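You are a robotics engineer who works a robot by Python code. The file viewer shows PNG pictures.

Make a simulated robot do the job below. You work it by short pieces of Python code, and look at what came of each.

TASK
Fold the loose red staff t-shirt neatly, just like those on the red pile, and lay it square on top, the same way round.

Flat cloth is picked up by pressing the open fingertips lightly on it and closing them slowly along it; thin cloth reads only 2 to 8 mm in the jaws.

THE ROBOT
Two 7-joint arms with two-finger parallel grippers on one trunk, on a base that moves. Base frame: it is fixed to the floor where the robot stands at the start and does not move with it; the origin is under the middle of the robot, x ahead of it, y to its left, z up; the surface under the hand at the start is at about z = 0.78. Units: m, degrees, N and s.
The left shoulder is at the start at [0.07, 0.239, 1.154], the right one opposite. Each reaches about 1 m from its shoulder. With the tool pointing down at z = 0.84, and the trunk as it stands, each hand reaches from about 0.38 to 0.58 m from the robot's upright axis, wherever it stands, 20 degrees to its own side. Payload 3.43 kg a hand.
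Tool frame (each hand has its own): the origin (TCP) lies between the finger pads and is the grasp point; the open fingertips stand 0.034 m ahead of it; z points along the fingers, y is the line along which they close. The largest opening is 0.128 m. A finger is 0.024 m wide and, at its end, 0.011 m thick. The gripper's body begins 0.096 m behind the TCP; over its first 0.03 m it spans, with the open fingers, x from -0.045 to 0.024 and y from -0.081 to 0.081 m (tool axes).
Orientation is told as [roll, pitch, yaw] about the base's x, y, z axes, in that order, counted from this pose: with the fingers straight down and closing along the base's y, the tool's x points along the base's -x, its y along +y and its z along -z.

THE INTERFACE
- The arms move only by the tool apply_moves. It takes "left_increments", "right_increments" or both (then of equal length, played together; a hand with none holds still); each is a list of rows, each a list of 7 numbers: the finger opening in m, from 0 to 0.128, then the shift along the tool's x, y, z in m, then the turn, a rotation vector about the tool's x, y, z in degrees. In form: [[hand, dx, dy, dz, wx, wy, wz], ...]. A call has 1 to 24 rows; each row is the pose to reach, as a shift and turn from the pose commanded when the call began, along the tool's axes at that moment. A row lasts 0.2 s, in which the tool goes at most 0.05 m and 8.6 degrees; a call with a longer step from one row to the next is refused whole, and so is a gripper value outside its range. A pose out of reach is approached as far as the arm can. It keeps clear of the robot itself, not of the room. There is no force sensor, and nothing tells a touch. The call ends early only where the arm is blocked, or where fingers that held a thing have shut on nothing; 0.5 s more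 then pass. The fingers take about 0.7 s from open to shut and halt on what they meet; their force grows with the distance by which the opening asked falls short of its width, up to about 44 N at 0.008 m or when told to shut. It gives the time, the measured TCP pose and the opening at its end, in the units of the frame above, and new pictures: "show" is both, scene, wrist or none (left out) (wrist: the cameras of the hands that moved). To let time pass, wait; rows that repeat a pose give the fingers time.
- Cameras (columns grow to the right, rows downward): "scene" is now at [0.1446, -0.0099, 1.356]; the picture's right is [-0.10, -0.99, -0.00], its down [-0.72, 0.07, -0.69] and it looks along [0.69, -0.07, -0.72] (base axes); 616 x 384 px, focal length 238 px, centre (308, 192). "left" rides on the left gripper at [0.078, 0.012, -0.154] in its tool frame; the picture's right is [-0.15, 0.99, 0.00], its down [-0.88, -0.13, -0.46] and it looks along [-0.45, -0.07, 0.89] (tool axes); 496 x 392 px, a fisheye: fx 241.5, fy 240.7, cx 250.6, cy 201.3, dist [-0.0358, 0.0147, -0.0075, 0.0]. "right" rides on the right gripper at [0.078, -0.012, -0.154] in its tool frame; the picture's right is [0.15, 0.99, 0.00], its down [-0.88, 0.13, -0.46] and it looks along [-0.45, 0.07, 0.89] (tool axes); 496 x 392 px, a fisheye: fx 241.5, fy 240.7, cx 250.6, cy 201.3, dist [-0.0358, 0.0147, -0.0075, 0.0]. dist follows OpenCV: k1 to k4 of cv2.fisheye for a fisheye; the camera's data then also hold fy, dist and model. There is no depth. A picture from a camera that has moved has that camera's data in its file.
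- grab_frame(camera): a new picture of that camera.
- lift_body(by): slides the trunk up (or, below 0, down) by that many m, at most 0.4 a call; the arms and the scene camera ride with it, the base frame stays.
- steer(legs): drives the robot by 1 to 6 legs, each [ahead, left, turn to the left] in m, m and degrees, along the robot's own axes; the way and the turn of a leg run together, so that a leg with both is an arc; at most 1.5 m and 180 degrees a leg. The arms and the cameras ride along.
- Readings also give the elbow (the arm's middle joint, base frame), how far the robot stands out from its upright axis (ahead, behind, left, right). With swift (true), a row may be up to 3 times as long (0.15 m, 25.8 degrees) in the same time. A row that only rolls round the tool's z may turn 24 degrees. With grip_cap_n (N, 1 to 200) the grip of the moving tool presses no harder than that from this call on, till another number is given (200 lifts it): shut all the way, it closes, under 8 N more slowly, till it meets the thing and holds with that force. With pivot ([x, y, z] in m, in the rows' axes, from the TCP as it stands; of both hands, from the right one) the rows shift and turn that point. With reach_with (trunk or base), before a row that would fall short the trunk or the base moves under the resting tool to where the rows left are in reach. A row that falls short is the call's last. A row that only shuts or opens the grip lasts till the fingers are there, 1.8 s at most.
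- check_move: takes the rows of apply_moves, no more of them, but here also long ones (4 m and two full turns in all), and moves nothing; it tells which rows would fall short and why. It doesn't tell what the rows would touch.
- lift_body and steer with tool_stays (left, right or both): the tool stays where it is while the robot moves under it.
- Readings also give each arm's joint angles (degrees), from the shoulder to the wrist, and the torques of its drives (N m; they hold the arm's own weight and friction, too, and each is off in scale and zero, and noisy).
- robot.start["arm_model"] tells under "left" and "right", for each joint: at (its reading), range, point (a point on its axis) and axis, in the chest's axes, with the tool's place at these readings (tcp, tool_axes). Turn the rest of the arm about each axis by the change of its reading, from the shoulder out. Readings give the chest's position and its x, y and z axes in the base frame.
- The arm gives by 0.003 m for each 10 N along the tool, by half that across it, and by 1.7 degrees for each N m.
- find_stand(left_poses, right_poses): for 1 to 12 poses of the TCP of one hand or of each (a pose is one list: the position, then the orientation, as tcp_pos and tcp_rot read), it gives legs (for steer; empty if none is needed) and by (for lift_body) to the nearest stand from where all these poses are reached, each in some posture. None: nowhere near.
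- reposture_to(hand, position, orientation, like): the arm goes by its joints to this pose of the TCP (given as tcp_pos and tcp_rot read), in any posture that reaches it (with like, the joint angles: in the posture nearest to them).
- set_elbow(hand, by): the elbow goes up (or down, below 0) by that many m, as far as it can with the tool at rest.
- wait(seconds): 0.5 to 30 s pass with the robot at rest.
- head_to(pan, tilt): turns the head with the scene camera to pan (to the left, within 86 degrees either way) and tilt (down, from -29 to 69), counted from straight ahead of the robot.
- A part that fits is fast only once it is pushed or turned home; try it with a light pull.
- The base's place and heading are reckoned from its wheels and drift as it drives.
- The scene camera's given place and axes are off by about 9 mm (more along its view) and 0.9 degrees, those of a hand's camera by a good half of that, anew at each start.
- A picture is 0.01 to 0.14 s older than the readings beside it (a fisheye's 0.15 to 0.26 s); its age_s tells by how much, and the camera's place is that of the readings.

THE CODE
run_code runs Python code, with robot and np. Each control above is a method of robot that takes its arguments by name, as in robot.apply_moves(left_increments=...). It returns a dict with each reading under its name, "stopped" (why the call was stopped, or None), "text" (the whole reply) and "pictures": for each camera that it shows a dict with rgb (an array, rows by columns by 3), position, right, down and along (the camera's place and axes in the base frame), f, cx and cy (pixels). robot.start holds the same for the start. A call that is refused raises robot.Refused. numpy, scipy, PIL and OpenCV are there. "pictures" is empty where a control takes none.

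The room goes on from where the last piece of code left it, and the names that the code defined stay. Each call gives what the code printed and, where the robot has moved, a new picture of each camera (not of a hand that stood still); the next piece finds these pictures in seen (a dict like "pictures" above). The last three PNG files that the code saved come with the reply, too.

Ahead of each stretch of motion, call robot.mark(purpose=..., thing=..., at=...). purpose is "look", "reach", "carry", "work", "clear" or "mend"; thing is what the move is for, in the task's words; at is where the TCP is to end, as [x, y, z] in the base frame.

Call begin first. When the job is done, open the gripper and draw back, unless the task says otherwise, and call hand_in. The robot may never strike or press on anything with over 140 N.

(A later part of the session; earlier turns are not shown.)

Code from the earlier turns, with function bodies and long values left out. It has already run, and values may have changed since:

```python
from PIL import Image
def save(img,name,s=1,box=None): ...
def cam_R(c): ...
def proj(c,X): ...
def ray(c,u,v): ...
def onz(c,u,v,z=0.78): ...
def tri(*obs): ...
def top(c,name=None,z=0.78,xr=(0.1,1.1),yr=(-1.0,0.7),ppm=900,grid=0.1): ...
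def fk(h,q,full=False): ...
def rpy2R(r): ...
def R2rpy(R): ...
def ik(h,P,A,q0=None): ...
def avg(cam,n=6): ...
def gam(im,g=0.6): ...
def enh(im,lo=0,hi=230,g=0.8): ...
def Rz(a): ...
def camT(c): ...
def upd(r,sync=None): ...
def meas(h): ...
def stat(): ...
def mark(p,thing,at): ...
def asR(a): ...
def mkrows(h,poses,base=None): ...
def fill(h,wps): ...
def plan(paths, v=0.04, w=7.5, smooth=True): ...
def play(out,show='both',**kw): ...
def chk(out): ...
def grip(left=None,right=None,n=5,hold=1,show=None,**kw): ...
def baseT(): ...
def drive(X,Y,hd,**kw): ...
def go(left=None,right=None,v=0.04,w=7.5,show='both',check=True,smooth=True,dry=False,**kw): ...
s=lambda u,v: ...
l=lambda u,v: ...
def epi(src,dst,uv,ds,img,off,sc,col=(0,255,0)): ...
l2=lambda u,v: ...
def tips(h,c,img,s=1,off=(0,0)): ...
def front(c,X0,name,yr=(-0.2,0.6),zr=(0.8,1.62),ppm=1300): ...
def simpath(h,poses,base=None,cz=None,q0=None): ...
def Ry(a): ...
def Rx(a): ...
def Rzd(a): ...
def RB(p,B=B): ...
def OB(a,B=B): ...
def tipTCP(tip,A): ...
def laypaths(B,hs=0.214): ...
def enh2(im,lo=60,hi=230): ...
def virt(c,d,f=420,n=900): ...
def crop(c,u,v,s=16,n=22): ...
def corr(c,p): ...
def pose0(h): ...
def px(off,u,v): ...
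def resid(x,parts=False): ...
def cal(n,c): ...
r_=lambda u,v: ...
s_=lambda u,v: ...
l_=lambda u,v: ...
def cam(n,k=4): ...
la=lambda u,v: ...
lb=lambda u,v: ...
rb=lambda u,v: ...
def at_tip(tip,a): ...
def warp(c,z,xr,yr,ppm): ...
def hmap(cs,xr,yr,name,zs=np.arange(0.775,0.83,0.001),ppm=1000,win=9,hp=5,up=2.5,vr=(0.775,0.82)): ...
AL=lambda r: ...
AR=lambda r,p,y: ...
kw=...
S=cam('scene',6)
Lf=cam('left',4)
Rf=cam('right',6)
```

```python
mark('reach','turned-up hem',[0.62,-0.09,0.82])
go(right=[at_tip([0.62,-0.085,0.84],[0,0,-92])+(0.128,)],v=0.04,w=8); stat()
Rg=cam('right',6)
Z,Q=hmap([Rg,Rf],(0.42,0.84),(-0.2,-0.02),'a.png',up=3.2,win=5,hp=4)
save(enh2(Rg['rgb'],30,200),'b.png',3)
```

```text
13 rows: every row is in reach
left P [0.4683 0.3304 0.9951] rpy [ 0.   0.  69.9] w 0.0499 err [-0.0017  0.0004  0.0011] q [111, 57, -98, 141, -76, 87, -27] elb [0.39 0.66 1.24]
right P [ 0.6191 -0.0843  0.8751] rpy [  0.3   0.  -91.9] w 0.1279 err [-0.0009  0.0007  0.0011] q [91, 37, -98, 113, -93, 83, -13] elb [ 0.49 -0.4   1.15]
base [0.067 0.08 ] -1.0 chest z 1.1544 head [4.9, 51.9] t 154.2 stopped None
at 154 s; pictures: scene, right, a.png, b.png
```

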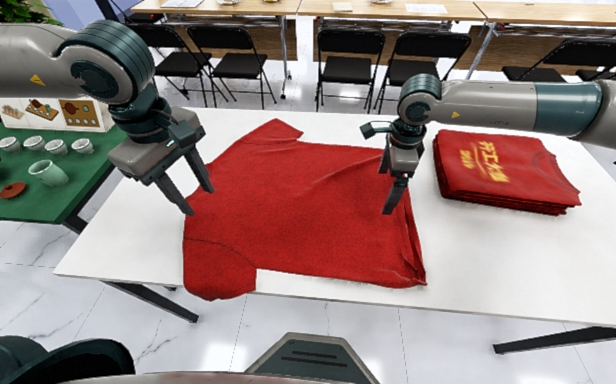

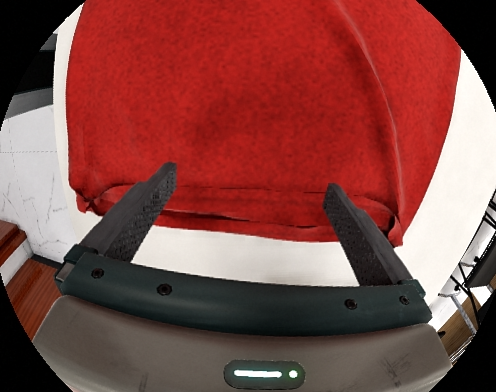

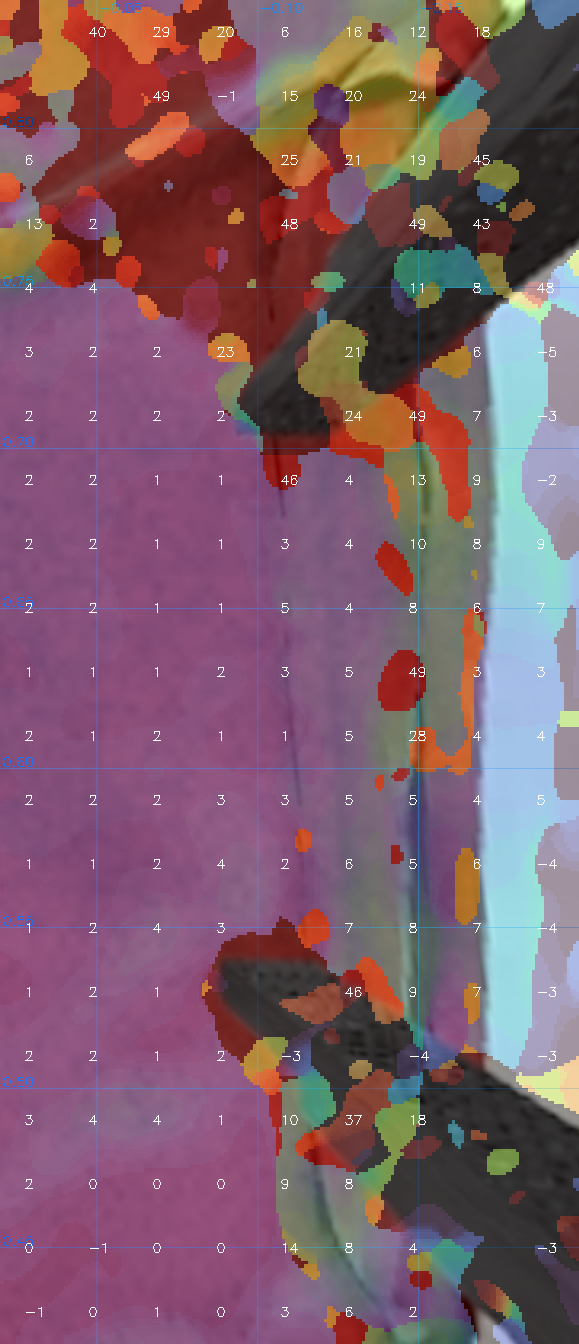

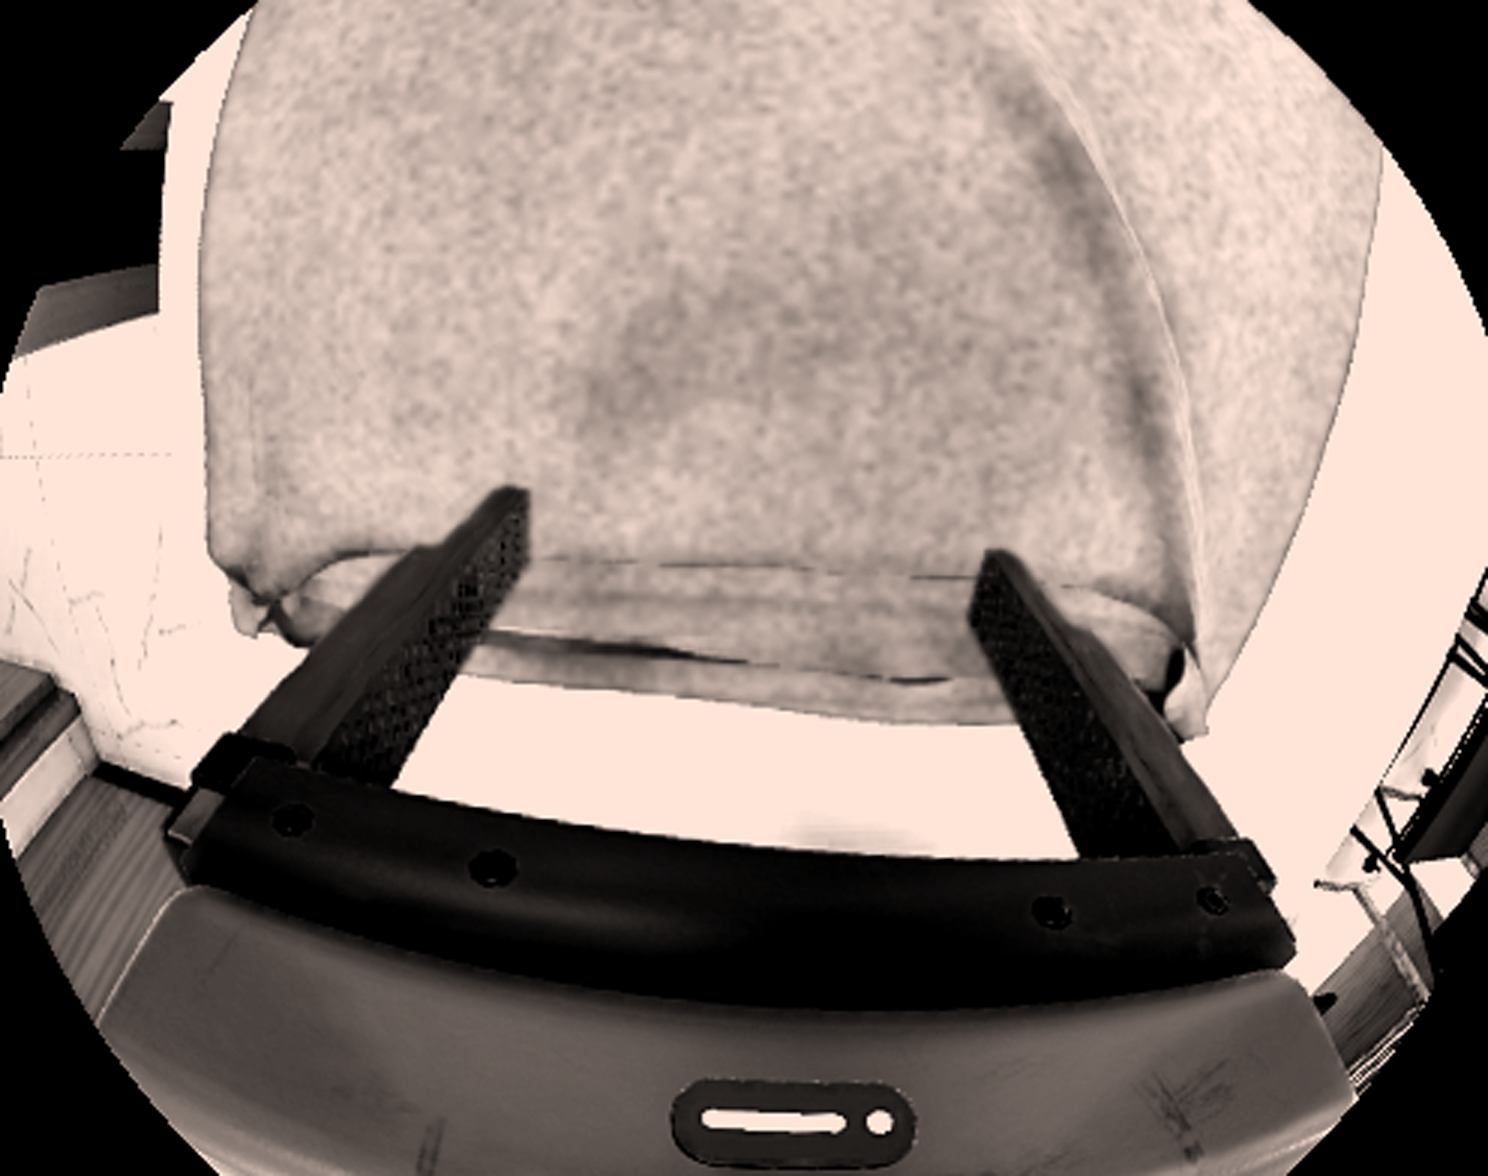

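```python
mark('work','turned-up hem',[0.615,-0.215,0.816])
A=[0,0,-92]
go(right=[at_tip([0.62,-0.088,0.79],A),at_tip([0.62,-0.097,0.782],A),at_tip([0.617,-0.17,0.782],A),at_tip([0.616,-0.215,0.782],A),at_tip([0.616,-0.222,0.81],A)],v=[0.025,0.01,0.016,0.016,0.02]); stat()
Rg=cam('right',4); S=cam('scene',4)
save(enh2(Rg['rgb'],30,200),'b.png',3)
top(S,'c.png',z=0.783,xr=(0.3,1.05),yr=(-0.3,0.6),ppm=1400)
```

```text
13 rows: every row is in reach
left P [0.4685 0.3298 0.9952] rpy [ 0.  -0.1 69.9] w 0.0499 err [-0.0015 -0.0002  0.0012] q [111, 57, -98, 140, -76, 87, -27] elb [0.39 0.66 1.24]
right P [ 0.6151 -0.2223  0.8448] rpy [  0.1   0.1 -91.8] w 0.1279 err [-0.0009 -0.0003  0.0008] q [89, 54, -100, 113, -95, 80, -29] elb [ 0.41 -0.49  1.14]
base [0.067 0.08 ] -1.0 chest z 1.1538 head [4.9, 51.9] t 157.5 stopped None
at 158 s; pictures: scene, right, b.png, c.png
```

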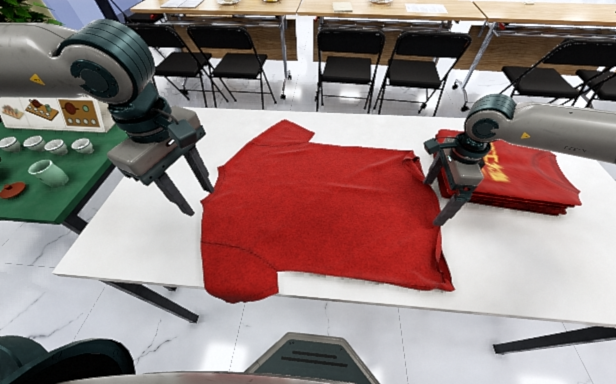

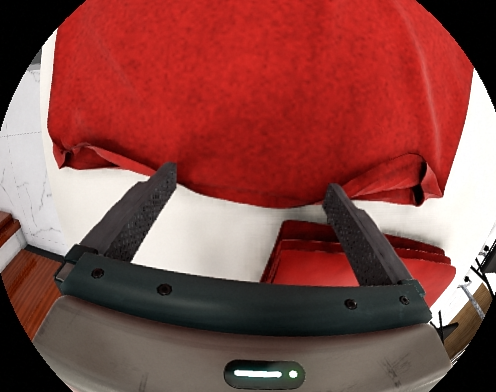

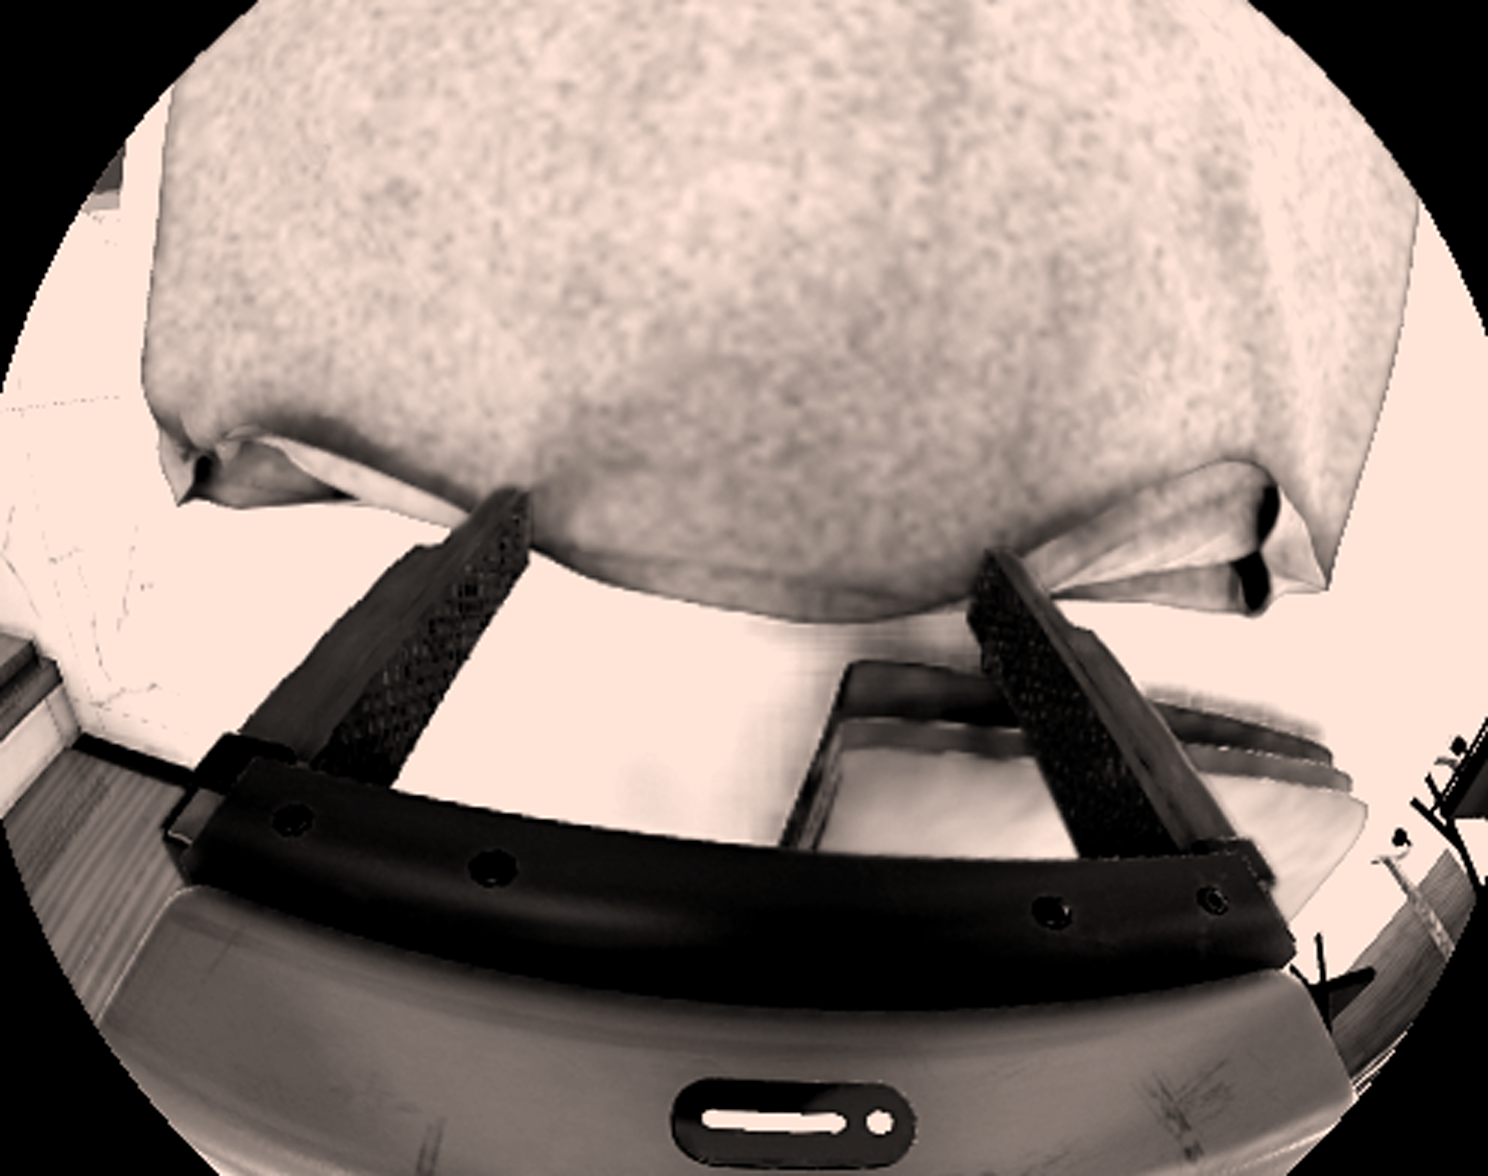

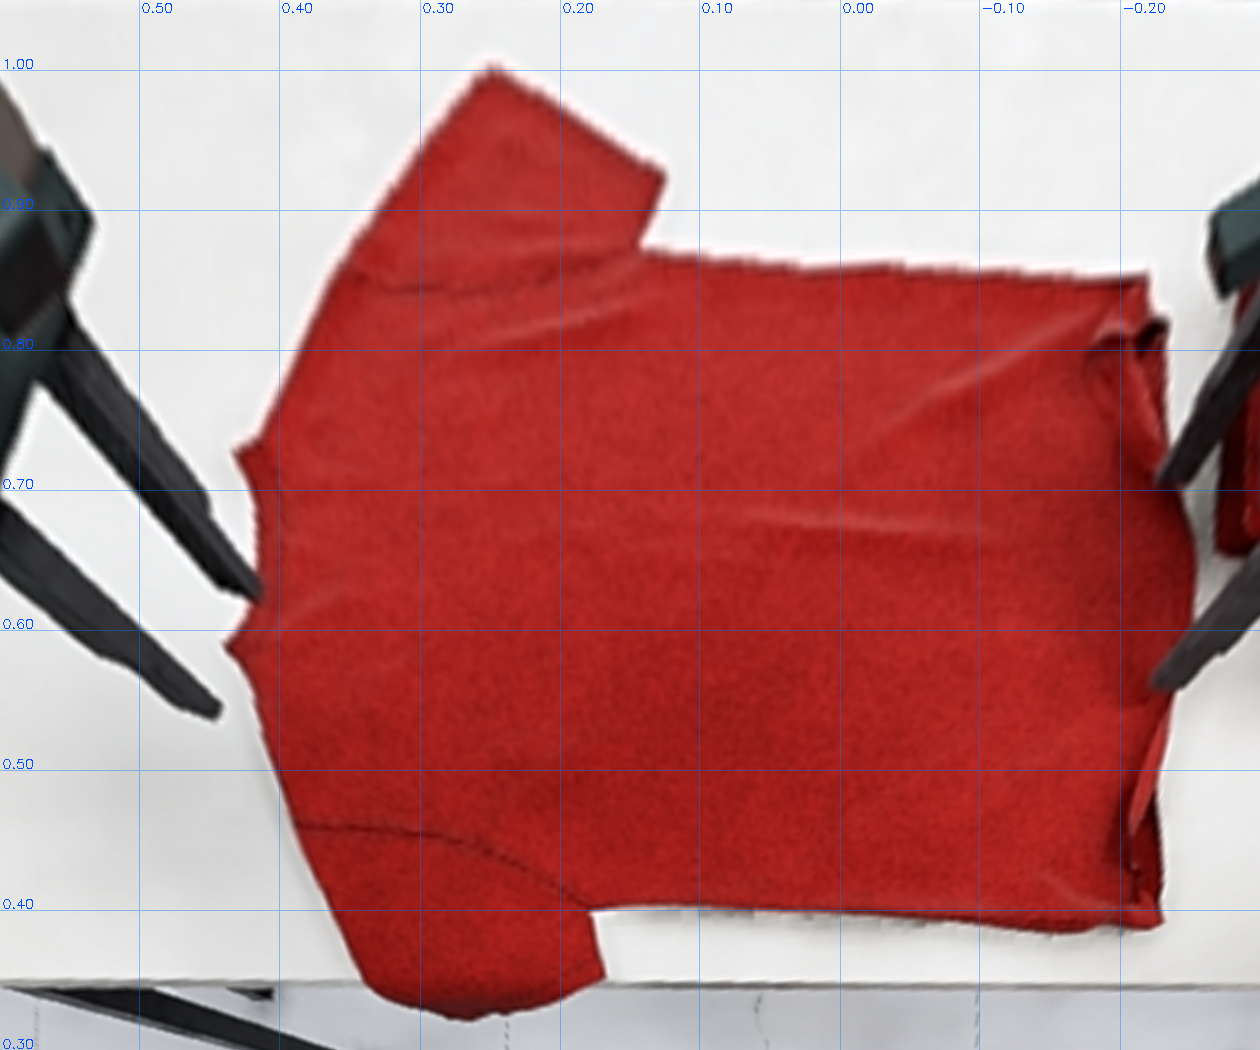

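```python
mark('reach','far hem corner',[0.80,-0.19,0.85])
go(right=[at_tip([0.66,-0.21,0.85],[0,0,-75])+(0.09,),at_tip([0.795,-0.195,0.85],[0,0,-30])+(0.045,)],
   left=[at_tip([0.56,0.22,0.92],[0,0,65]),at_tip([0.70,0.06,0.85],[0,0,60])+(0.10,)],v=0.04,w=8); stat()
Rh=cam('right',6); Lh=cam('left',6); S=cam('scene',4)
save(enh2(Rh['rgb'],20,200),'a.png',6,(150,80,370,260))
save(enh2(Lh['rgb'],20,200),'b.png',3)
Z,Q=hmap([Rh,Rg],(0.72,0.88),(-0.26,-0.13),'c.png',up=7,win=4,hp=4)
```

```text
10 rows: every row is in reach
left P [0.6996 0.0601 0.8851] rpy [-0.2 -0.1 60. ] w 0.1001 err [-0.0004  0.0001  0.0011] q [94, 12, -101, 86, -86, 80, -46] elb [0.57 0.37 1.18]
right P [ 0.7942 -0.1955  0.8849] rpy [  0.   -0.1 -30.1] w 0.045 err [-0.0008 -0.0005  0.0009] q [91, 34, -97, 74, -87, 84, -111] elb [ 0.51 -0.38  1.16]
base [0.067 0.08 ] -1.0 chest z 1.1533 head [4.9, 51.9] t 161.4 stopped None
at 161 s; pictures: scene, right, left, a.png, b.png, c.png
```

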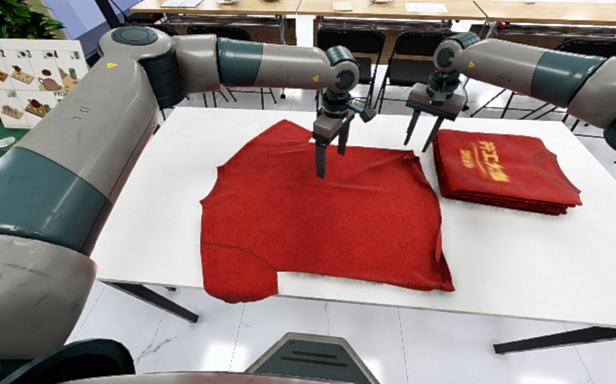

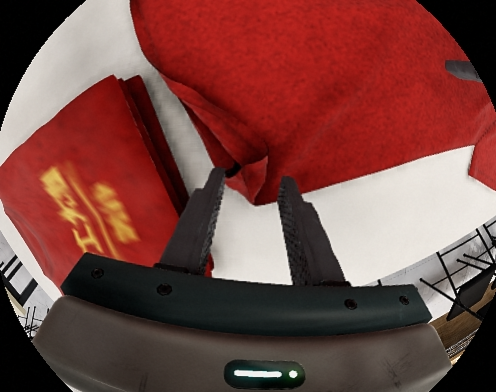

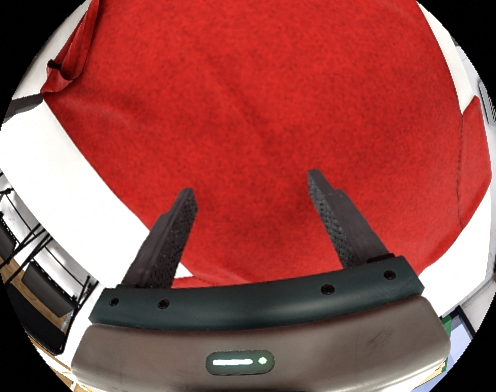

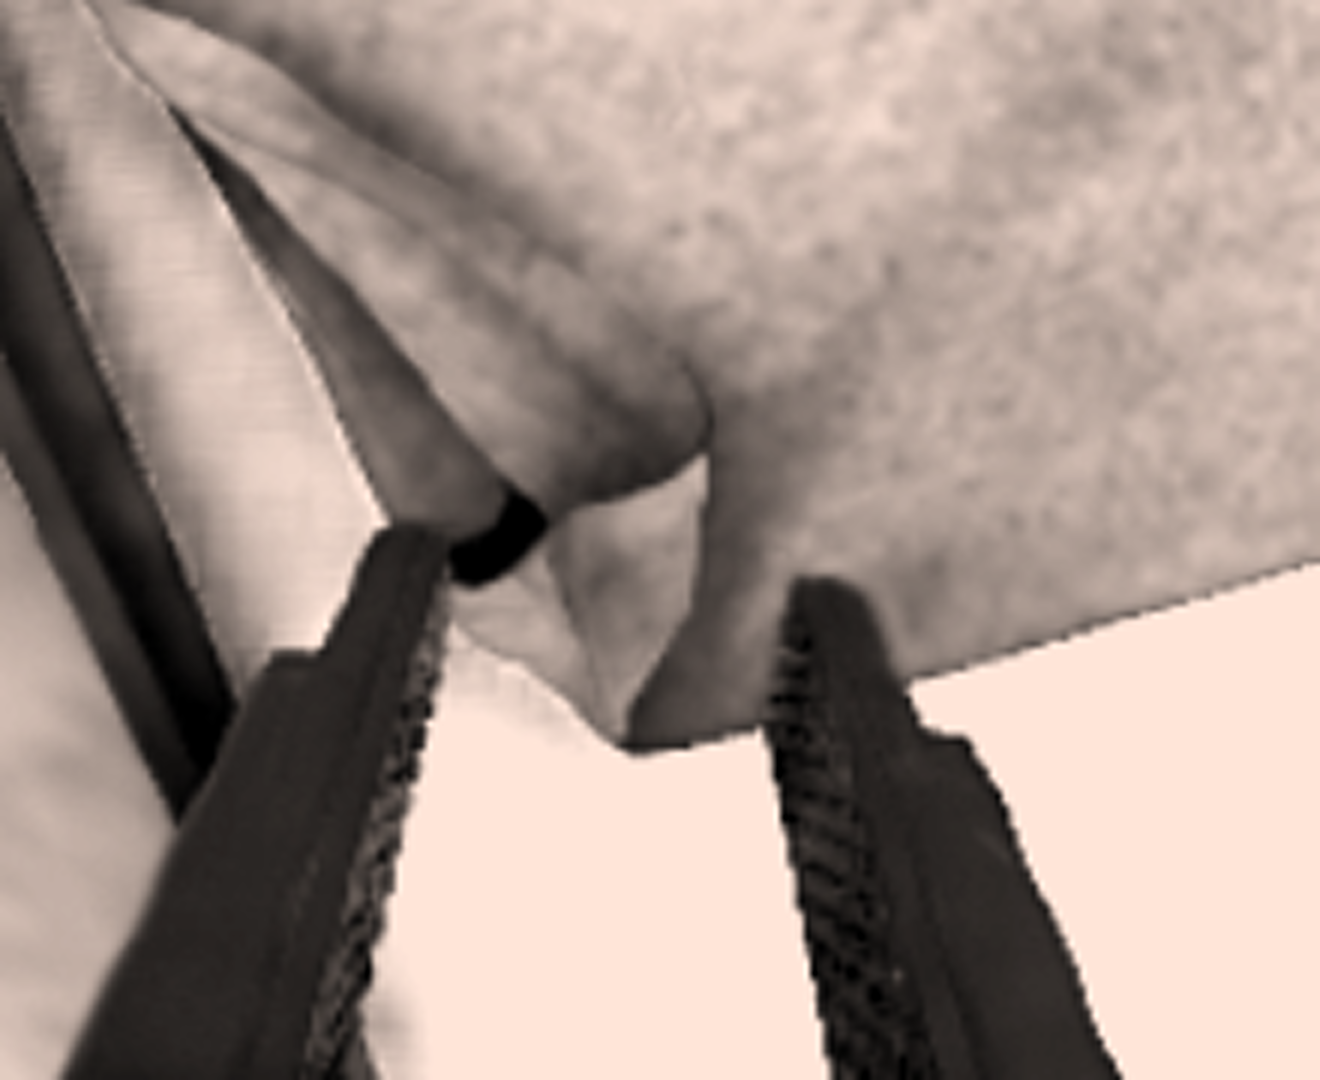

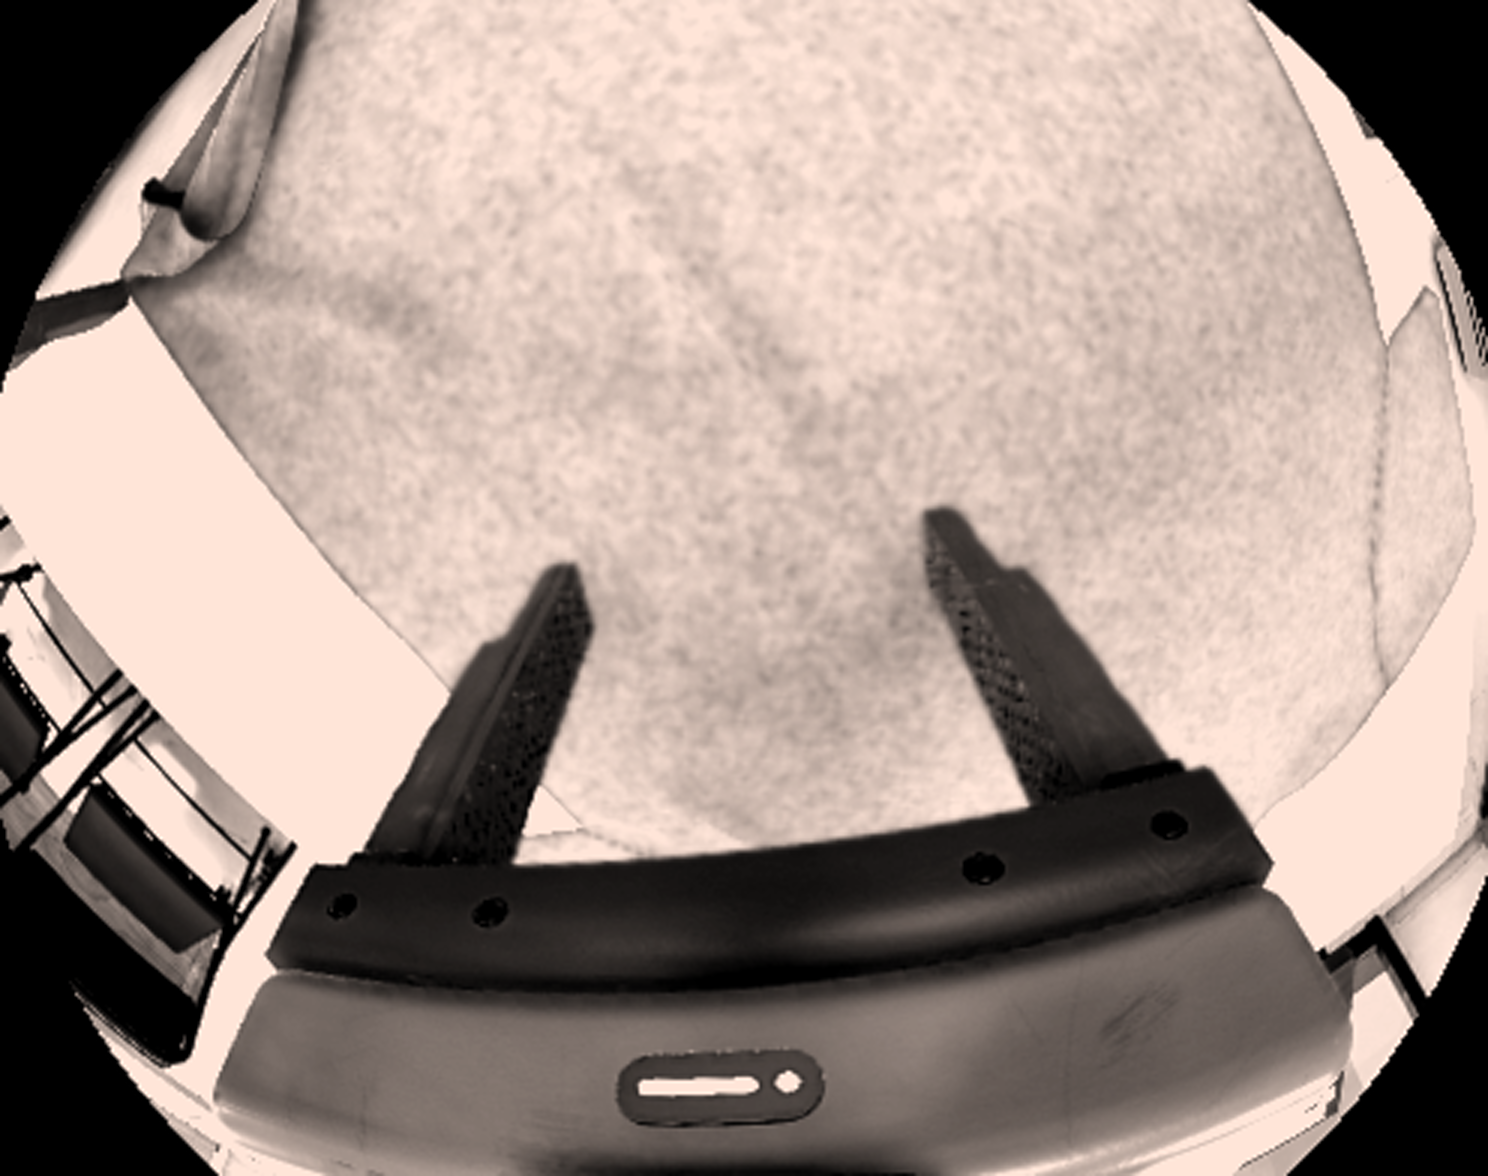

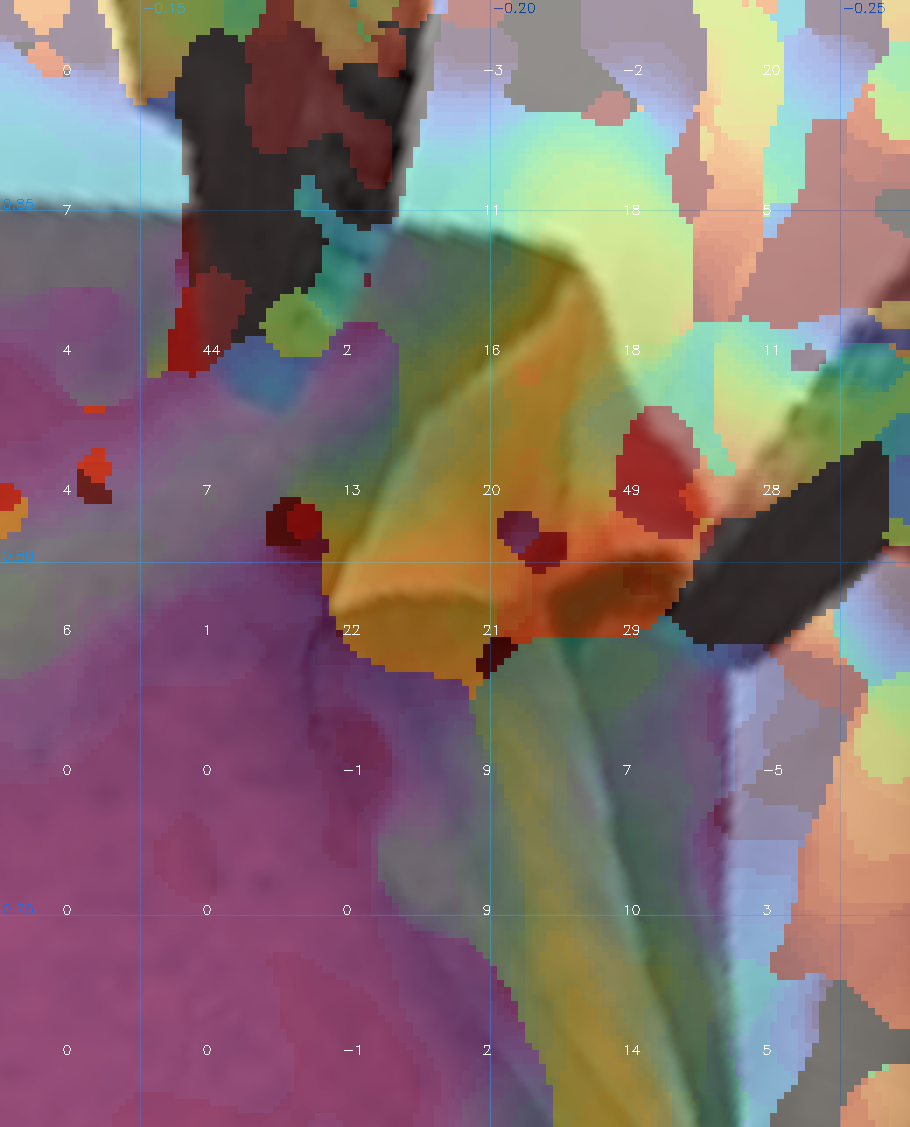

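```python
mark('work','far hem corner',[0.835,-0.258,0.816])
A=[0,0,-25]; AL=[0,0,35]
go(left=[at_tip([0.765,0.05,0.80],AL)+(0.07,),at_tip([0.765,0.05,0.777],AL)],right=[at_tip([0.768,-0.158,0.805],A)+(0.0,),at_tip([0.768,-0.158,0.783],A)],v=[0.03,0.012],show=None); stat()
go(right=[at_tip([0.80,-0.207,0.7825],A),at_tip([0.835,-0.258,0.7825],A),at_tip([0.838,-0.258,0.83],A)],v=[0.014,0.014,0.025]); stat()
Rh=cam('right',6); Lh=cam('left',4); S=cam('scene',4)
save(enh2(Rh['rgb'],20,200),'a.png',3)
top(S,'c.png',z=0.783,xr=(0.3,1.05),yr=(-0.3,0.6),ppm=1400)
```

```text
6 rows: every row is in reach
left P [0.7649 0.0502 0.8164] rpy [ 0.  -0.3 35.2] w 0.0702 err [-0.0001  0.0002  0.0054] q [87, 5, -102, 66, -88, 78, -84] elb [0.57 0.32 1.12]
right P [ 0.7665 -0.1581  0.8188] rpy [  0.   -0.1 -25. ] w 0.0 err [-0.0015 -0.0001  0.0018] q [86, 33, -99, 80, -92, 79, -109] elb [ 0.51 -0.37  1.12]
base [0.067 0.08 ] -1.0 chest z 1.1535 head [4.9, 51.9] t 163.2 stopped None
11 rows: every row is in reach
left P [0.765  0.0502 0.8164] rpy [ 0.1 -0.2 35.2] w 0.0702 err [0.     0.0002 0.0054] q [87, 6, -102, 66, -88, 78, -84] elb [0.57 0.32 1.12]
right P [ 0.8372 -0.2584  0.8654] rpy [  0.   -0.1 -25. ] w 0.0 err [-0.0008 -0.0004  0.0014] q [89, 32, -96, 57, -88, 83, -131] elb [ 0.51 -0.37  1.14]
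base [0.067 0.08 ] -1.0 chest z 1.1533 head [4.9, 51.9] t 166.0 stopped None
at 166 s; pictures: scene, right, left, a.png, c.png
```

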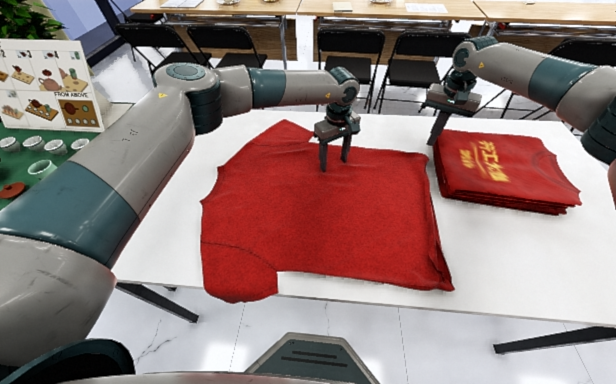

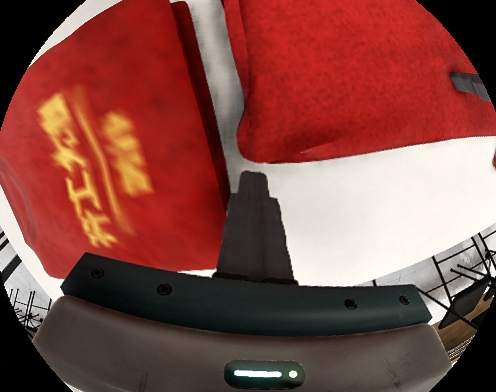

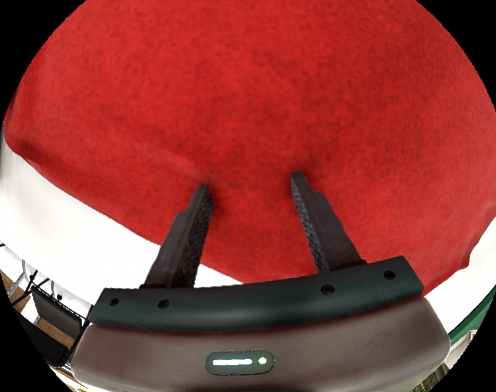

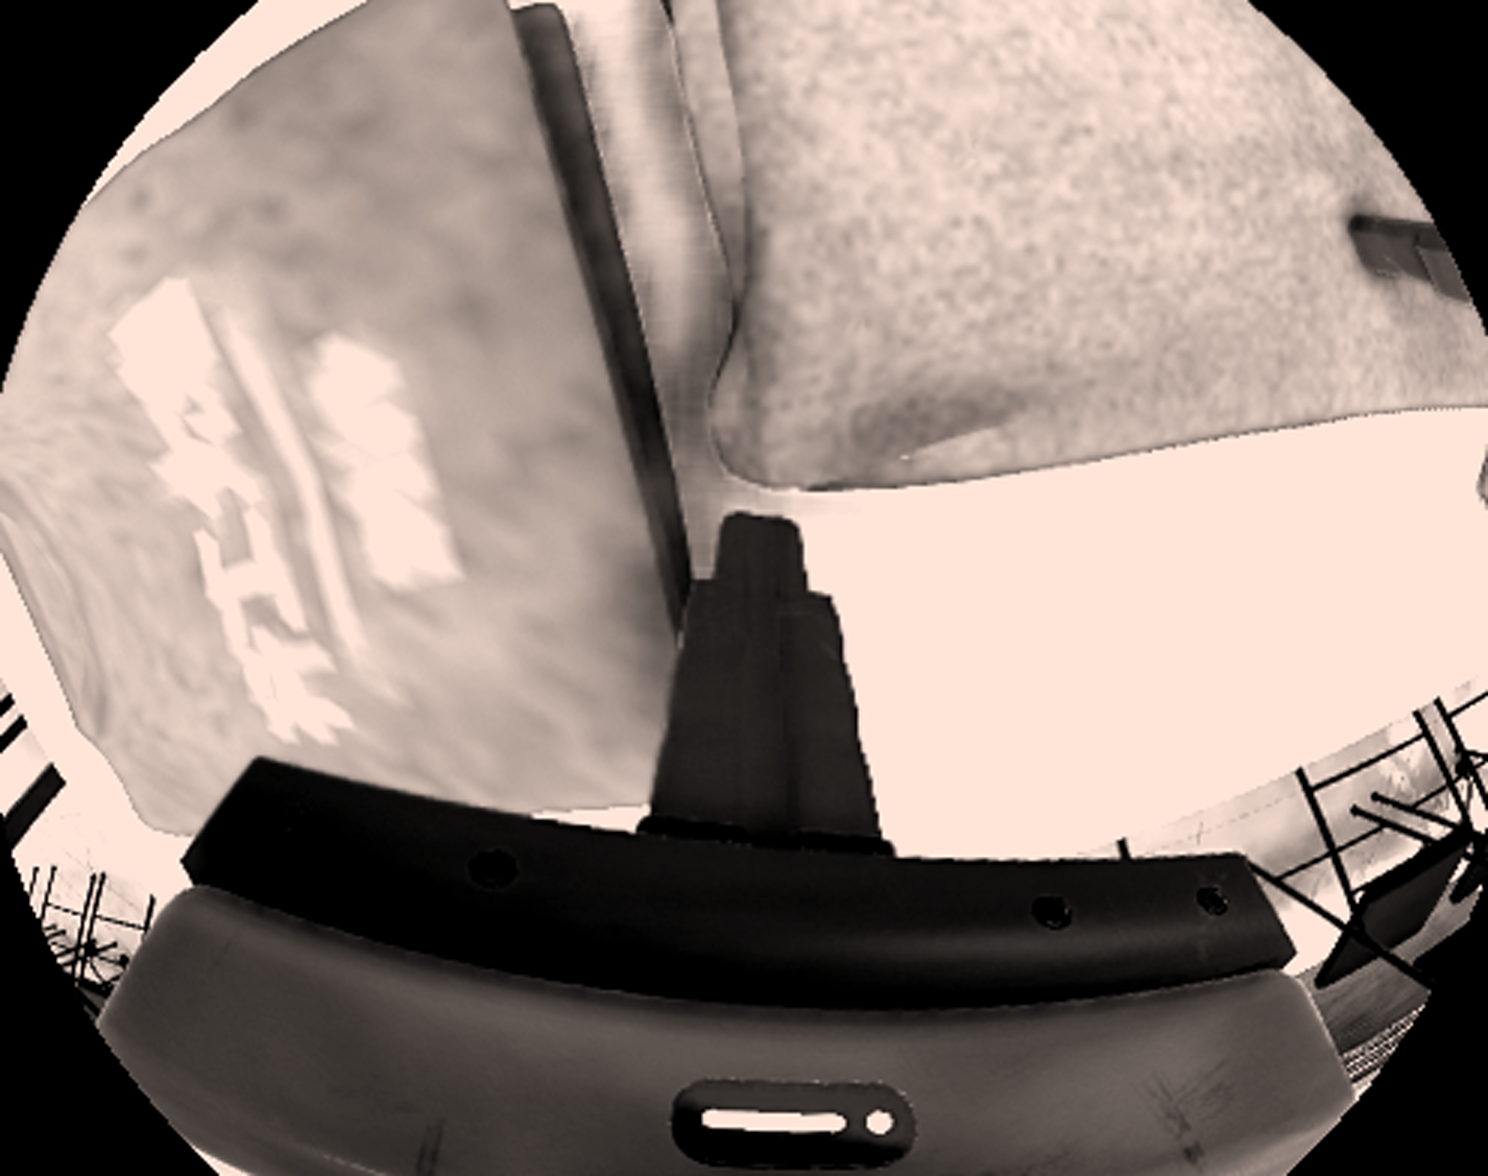

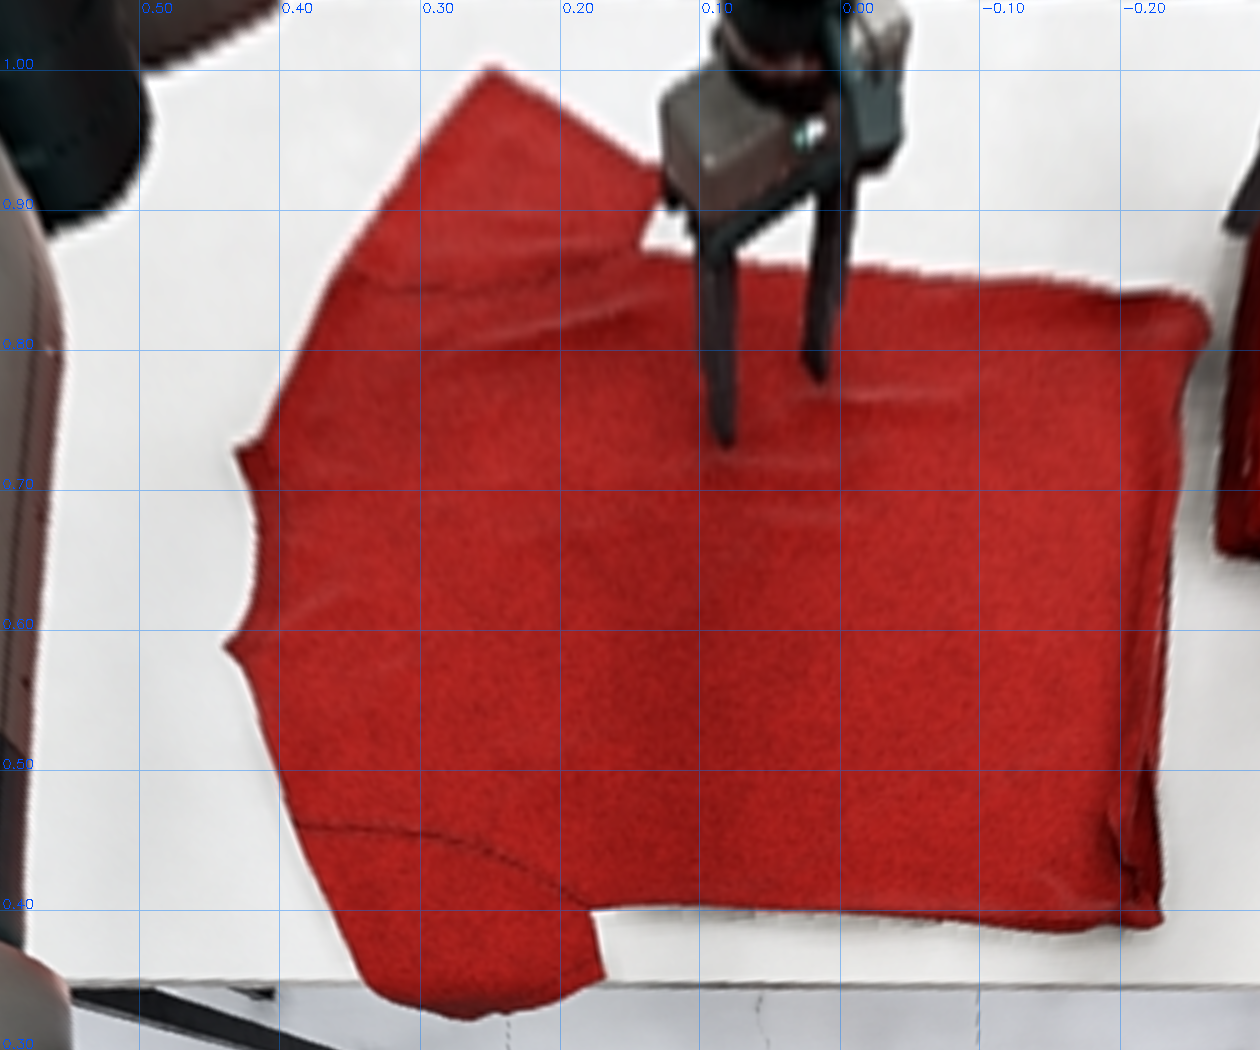

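```python
mark('reach','near hem corner',[0.45,-0.17,0.86])
kw=dict(left=[at_tip([0.76,0.05,0.81],AL),at_tip([0.62,0.05,0.85],AL),at_tip([0.50,0.04,0.82],AL)],
   right=[at_tip([0.80,-0.25,0.85],[0,0,-25]),at_tip([0.62,-0.21,0.87],[0,5,-50]),at_tip([0.455,-0.185,0.84],Ry(12)@rpy2R([0,0,-80]))],v=0.04,w=8)
go(**kw); stat()
Ri=cam('right',6); Li=cam('left',6); S=cam('scene',4)
save(enh2(Ri['rgb'],20,200),'a.png',3)
save(enh2(Li['rgb'],20,200),'b.png',3)
Z,Q=hmap([Ri,Li],(0.36,0.56),(-0.26,-0.12),'c.png',up=6,win=4,hp=4)
```

```text
10 rows: every row is in reach
left P [0.4992 0.0402 0.8546] rpy [ 0.1 -0.3 35.3] w 0.0702 err [-0.0008  0.0002  0.0006] q [93, 10, -104, 119, -94, 77, -36] elb [0.57 0.36 1.17]
right P [ 0.4609 -0.1859  0.8741] rpy [-11.5   2.  -80.1] w 0.0 err [-0.0012 -0.0009  0.0008] q [92, 56, -102, 134, -85, 85, -24] elb [ 0.4  -0.5   1.16]
base [0.067 0.08 ] -1.0 chest z 1.1543 head [4.9, 51.9] t 168.6 stopped None
at 169 s; pictures: scene, right, left, a.png, b.png, c.png
```

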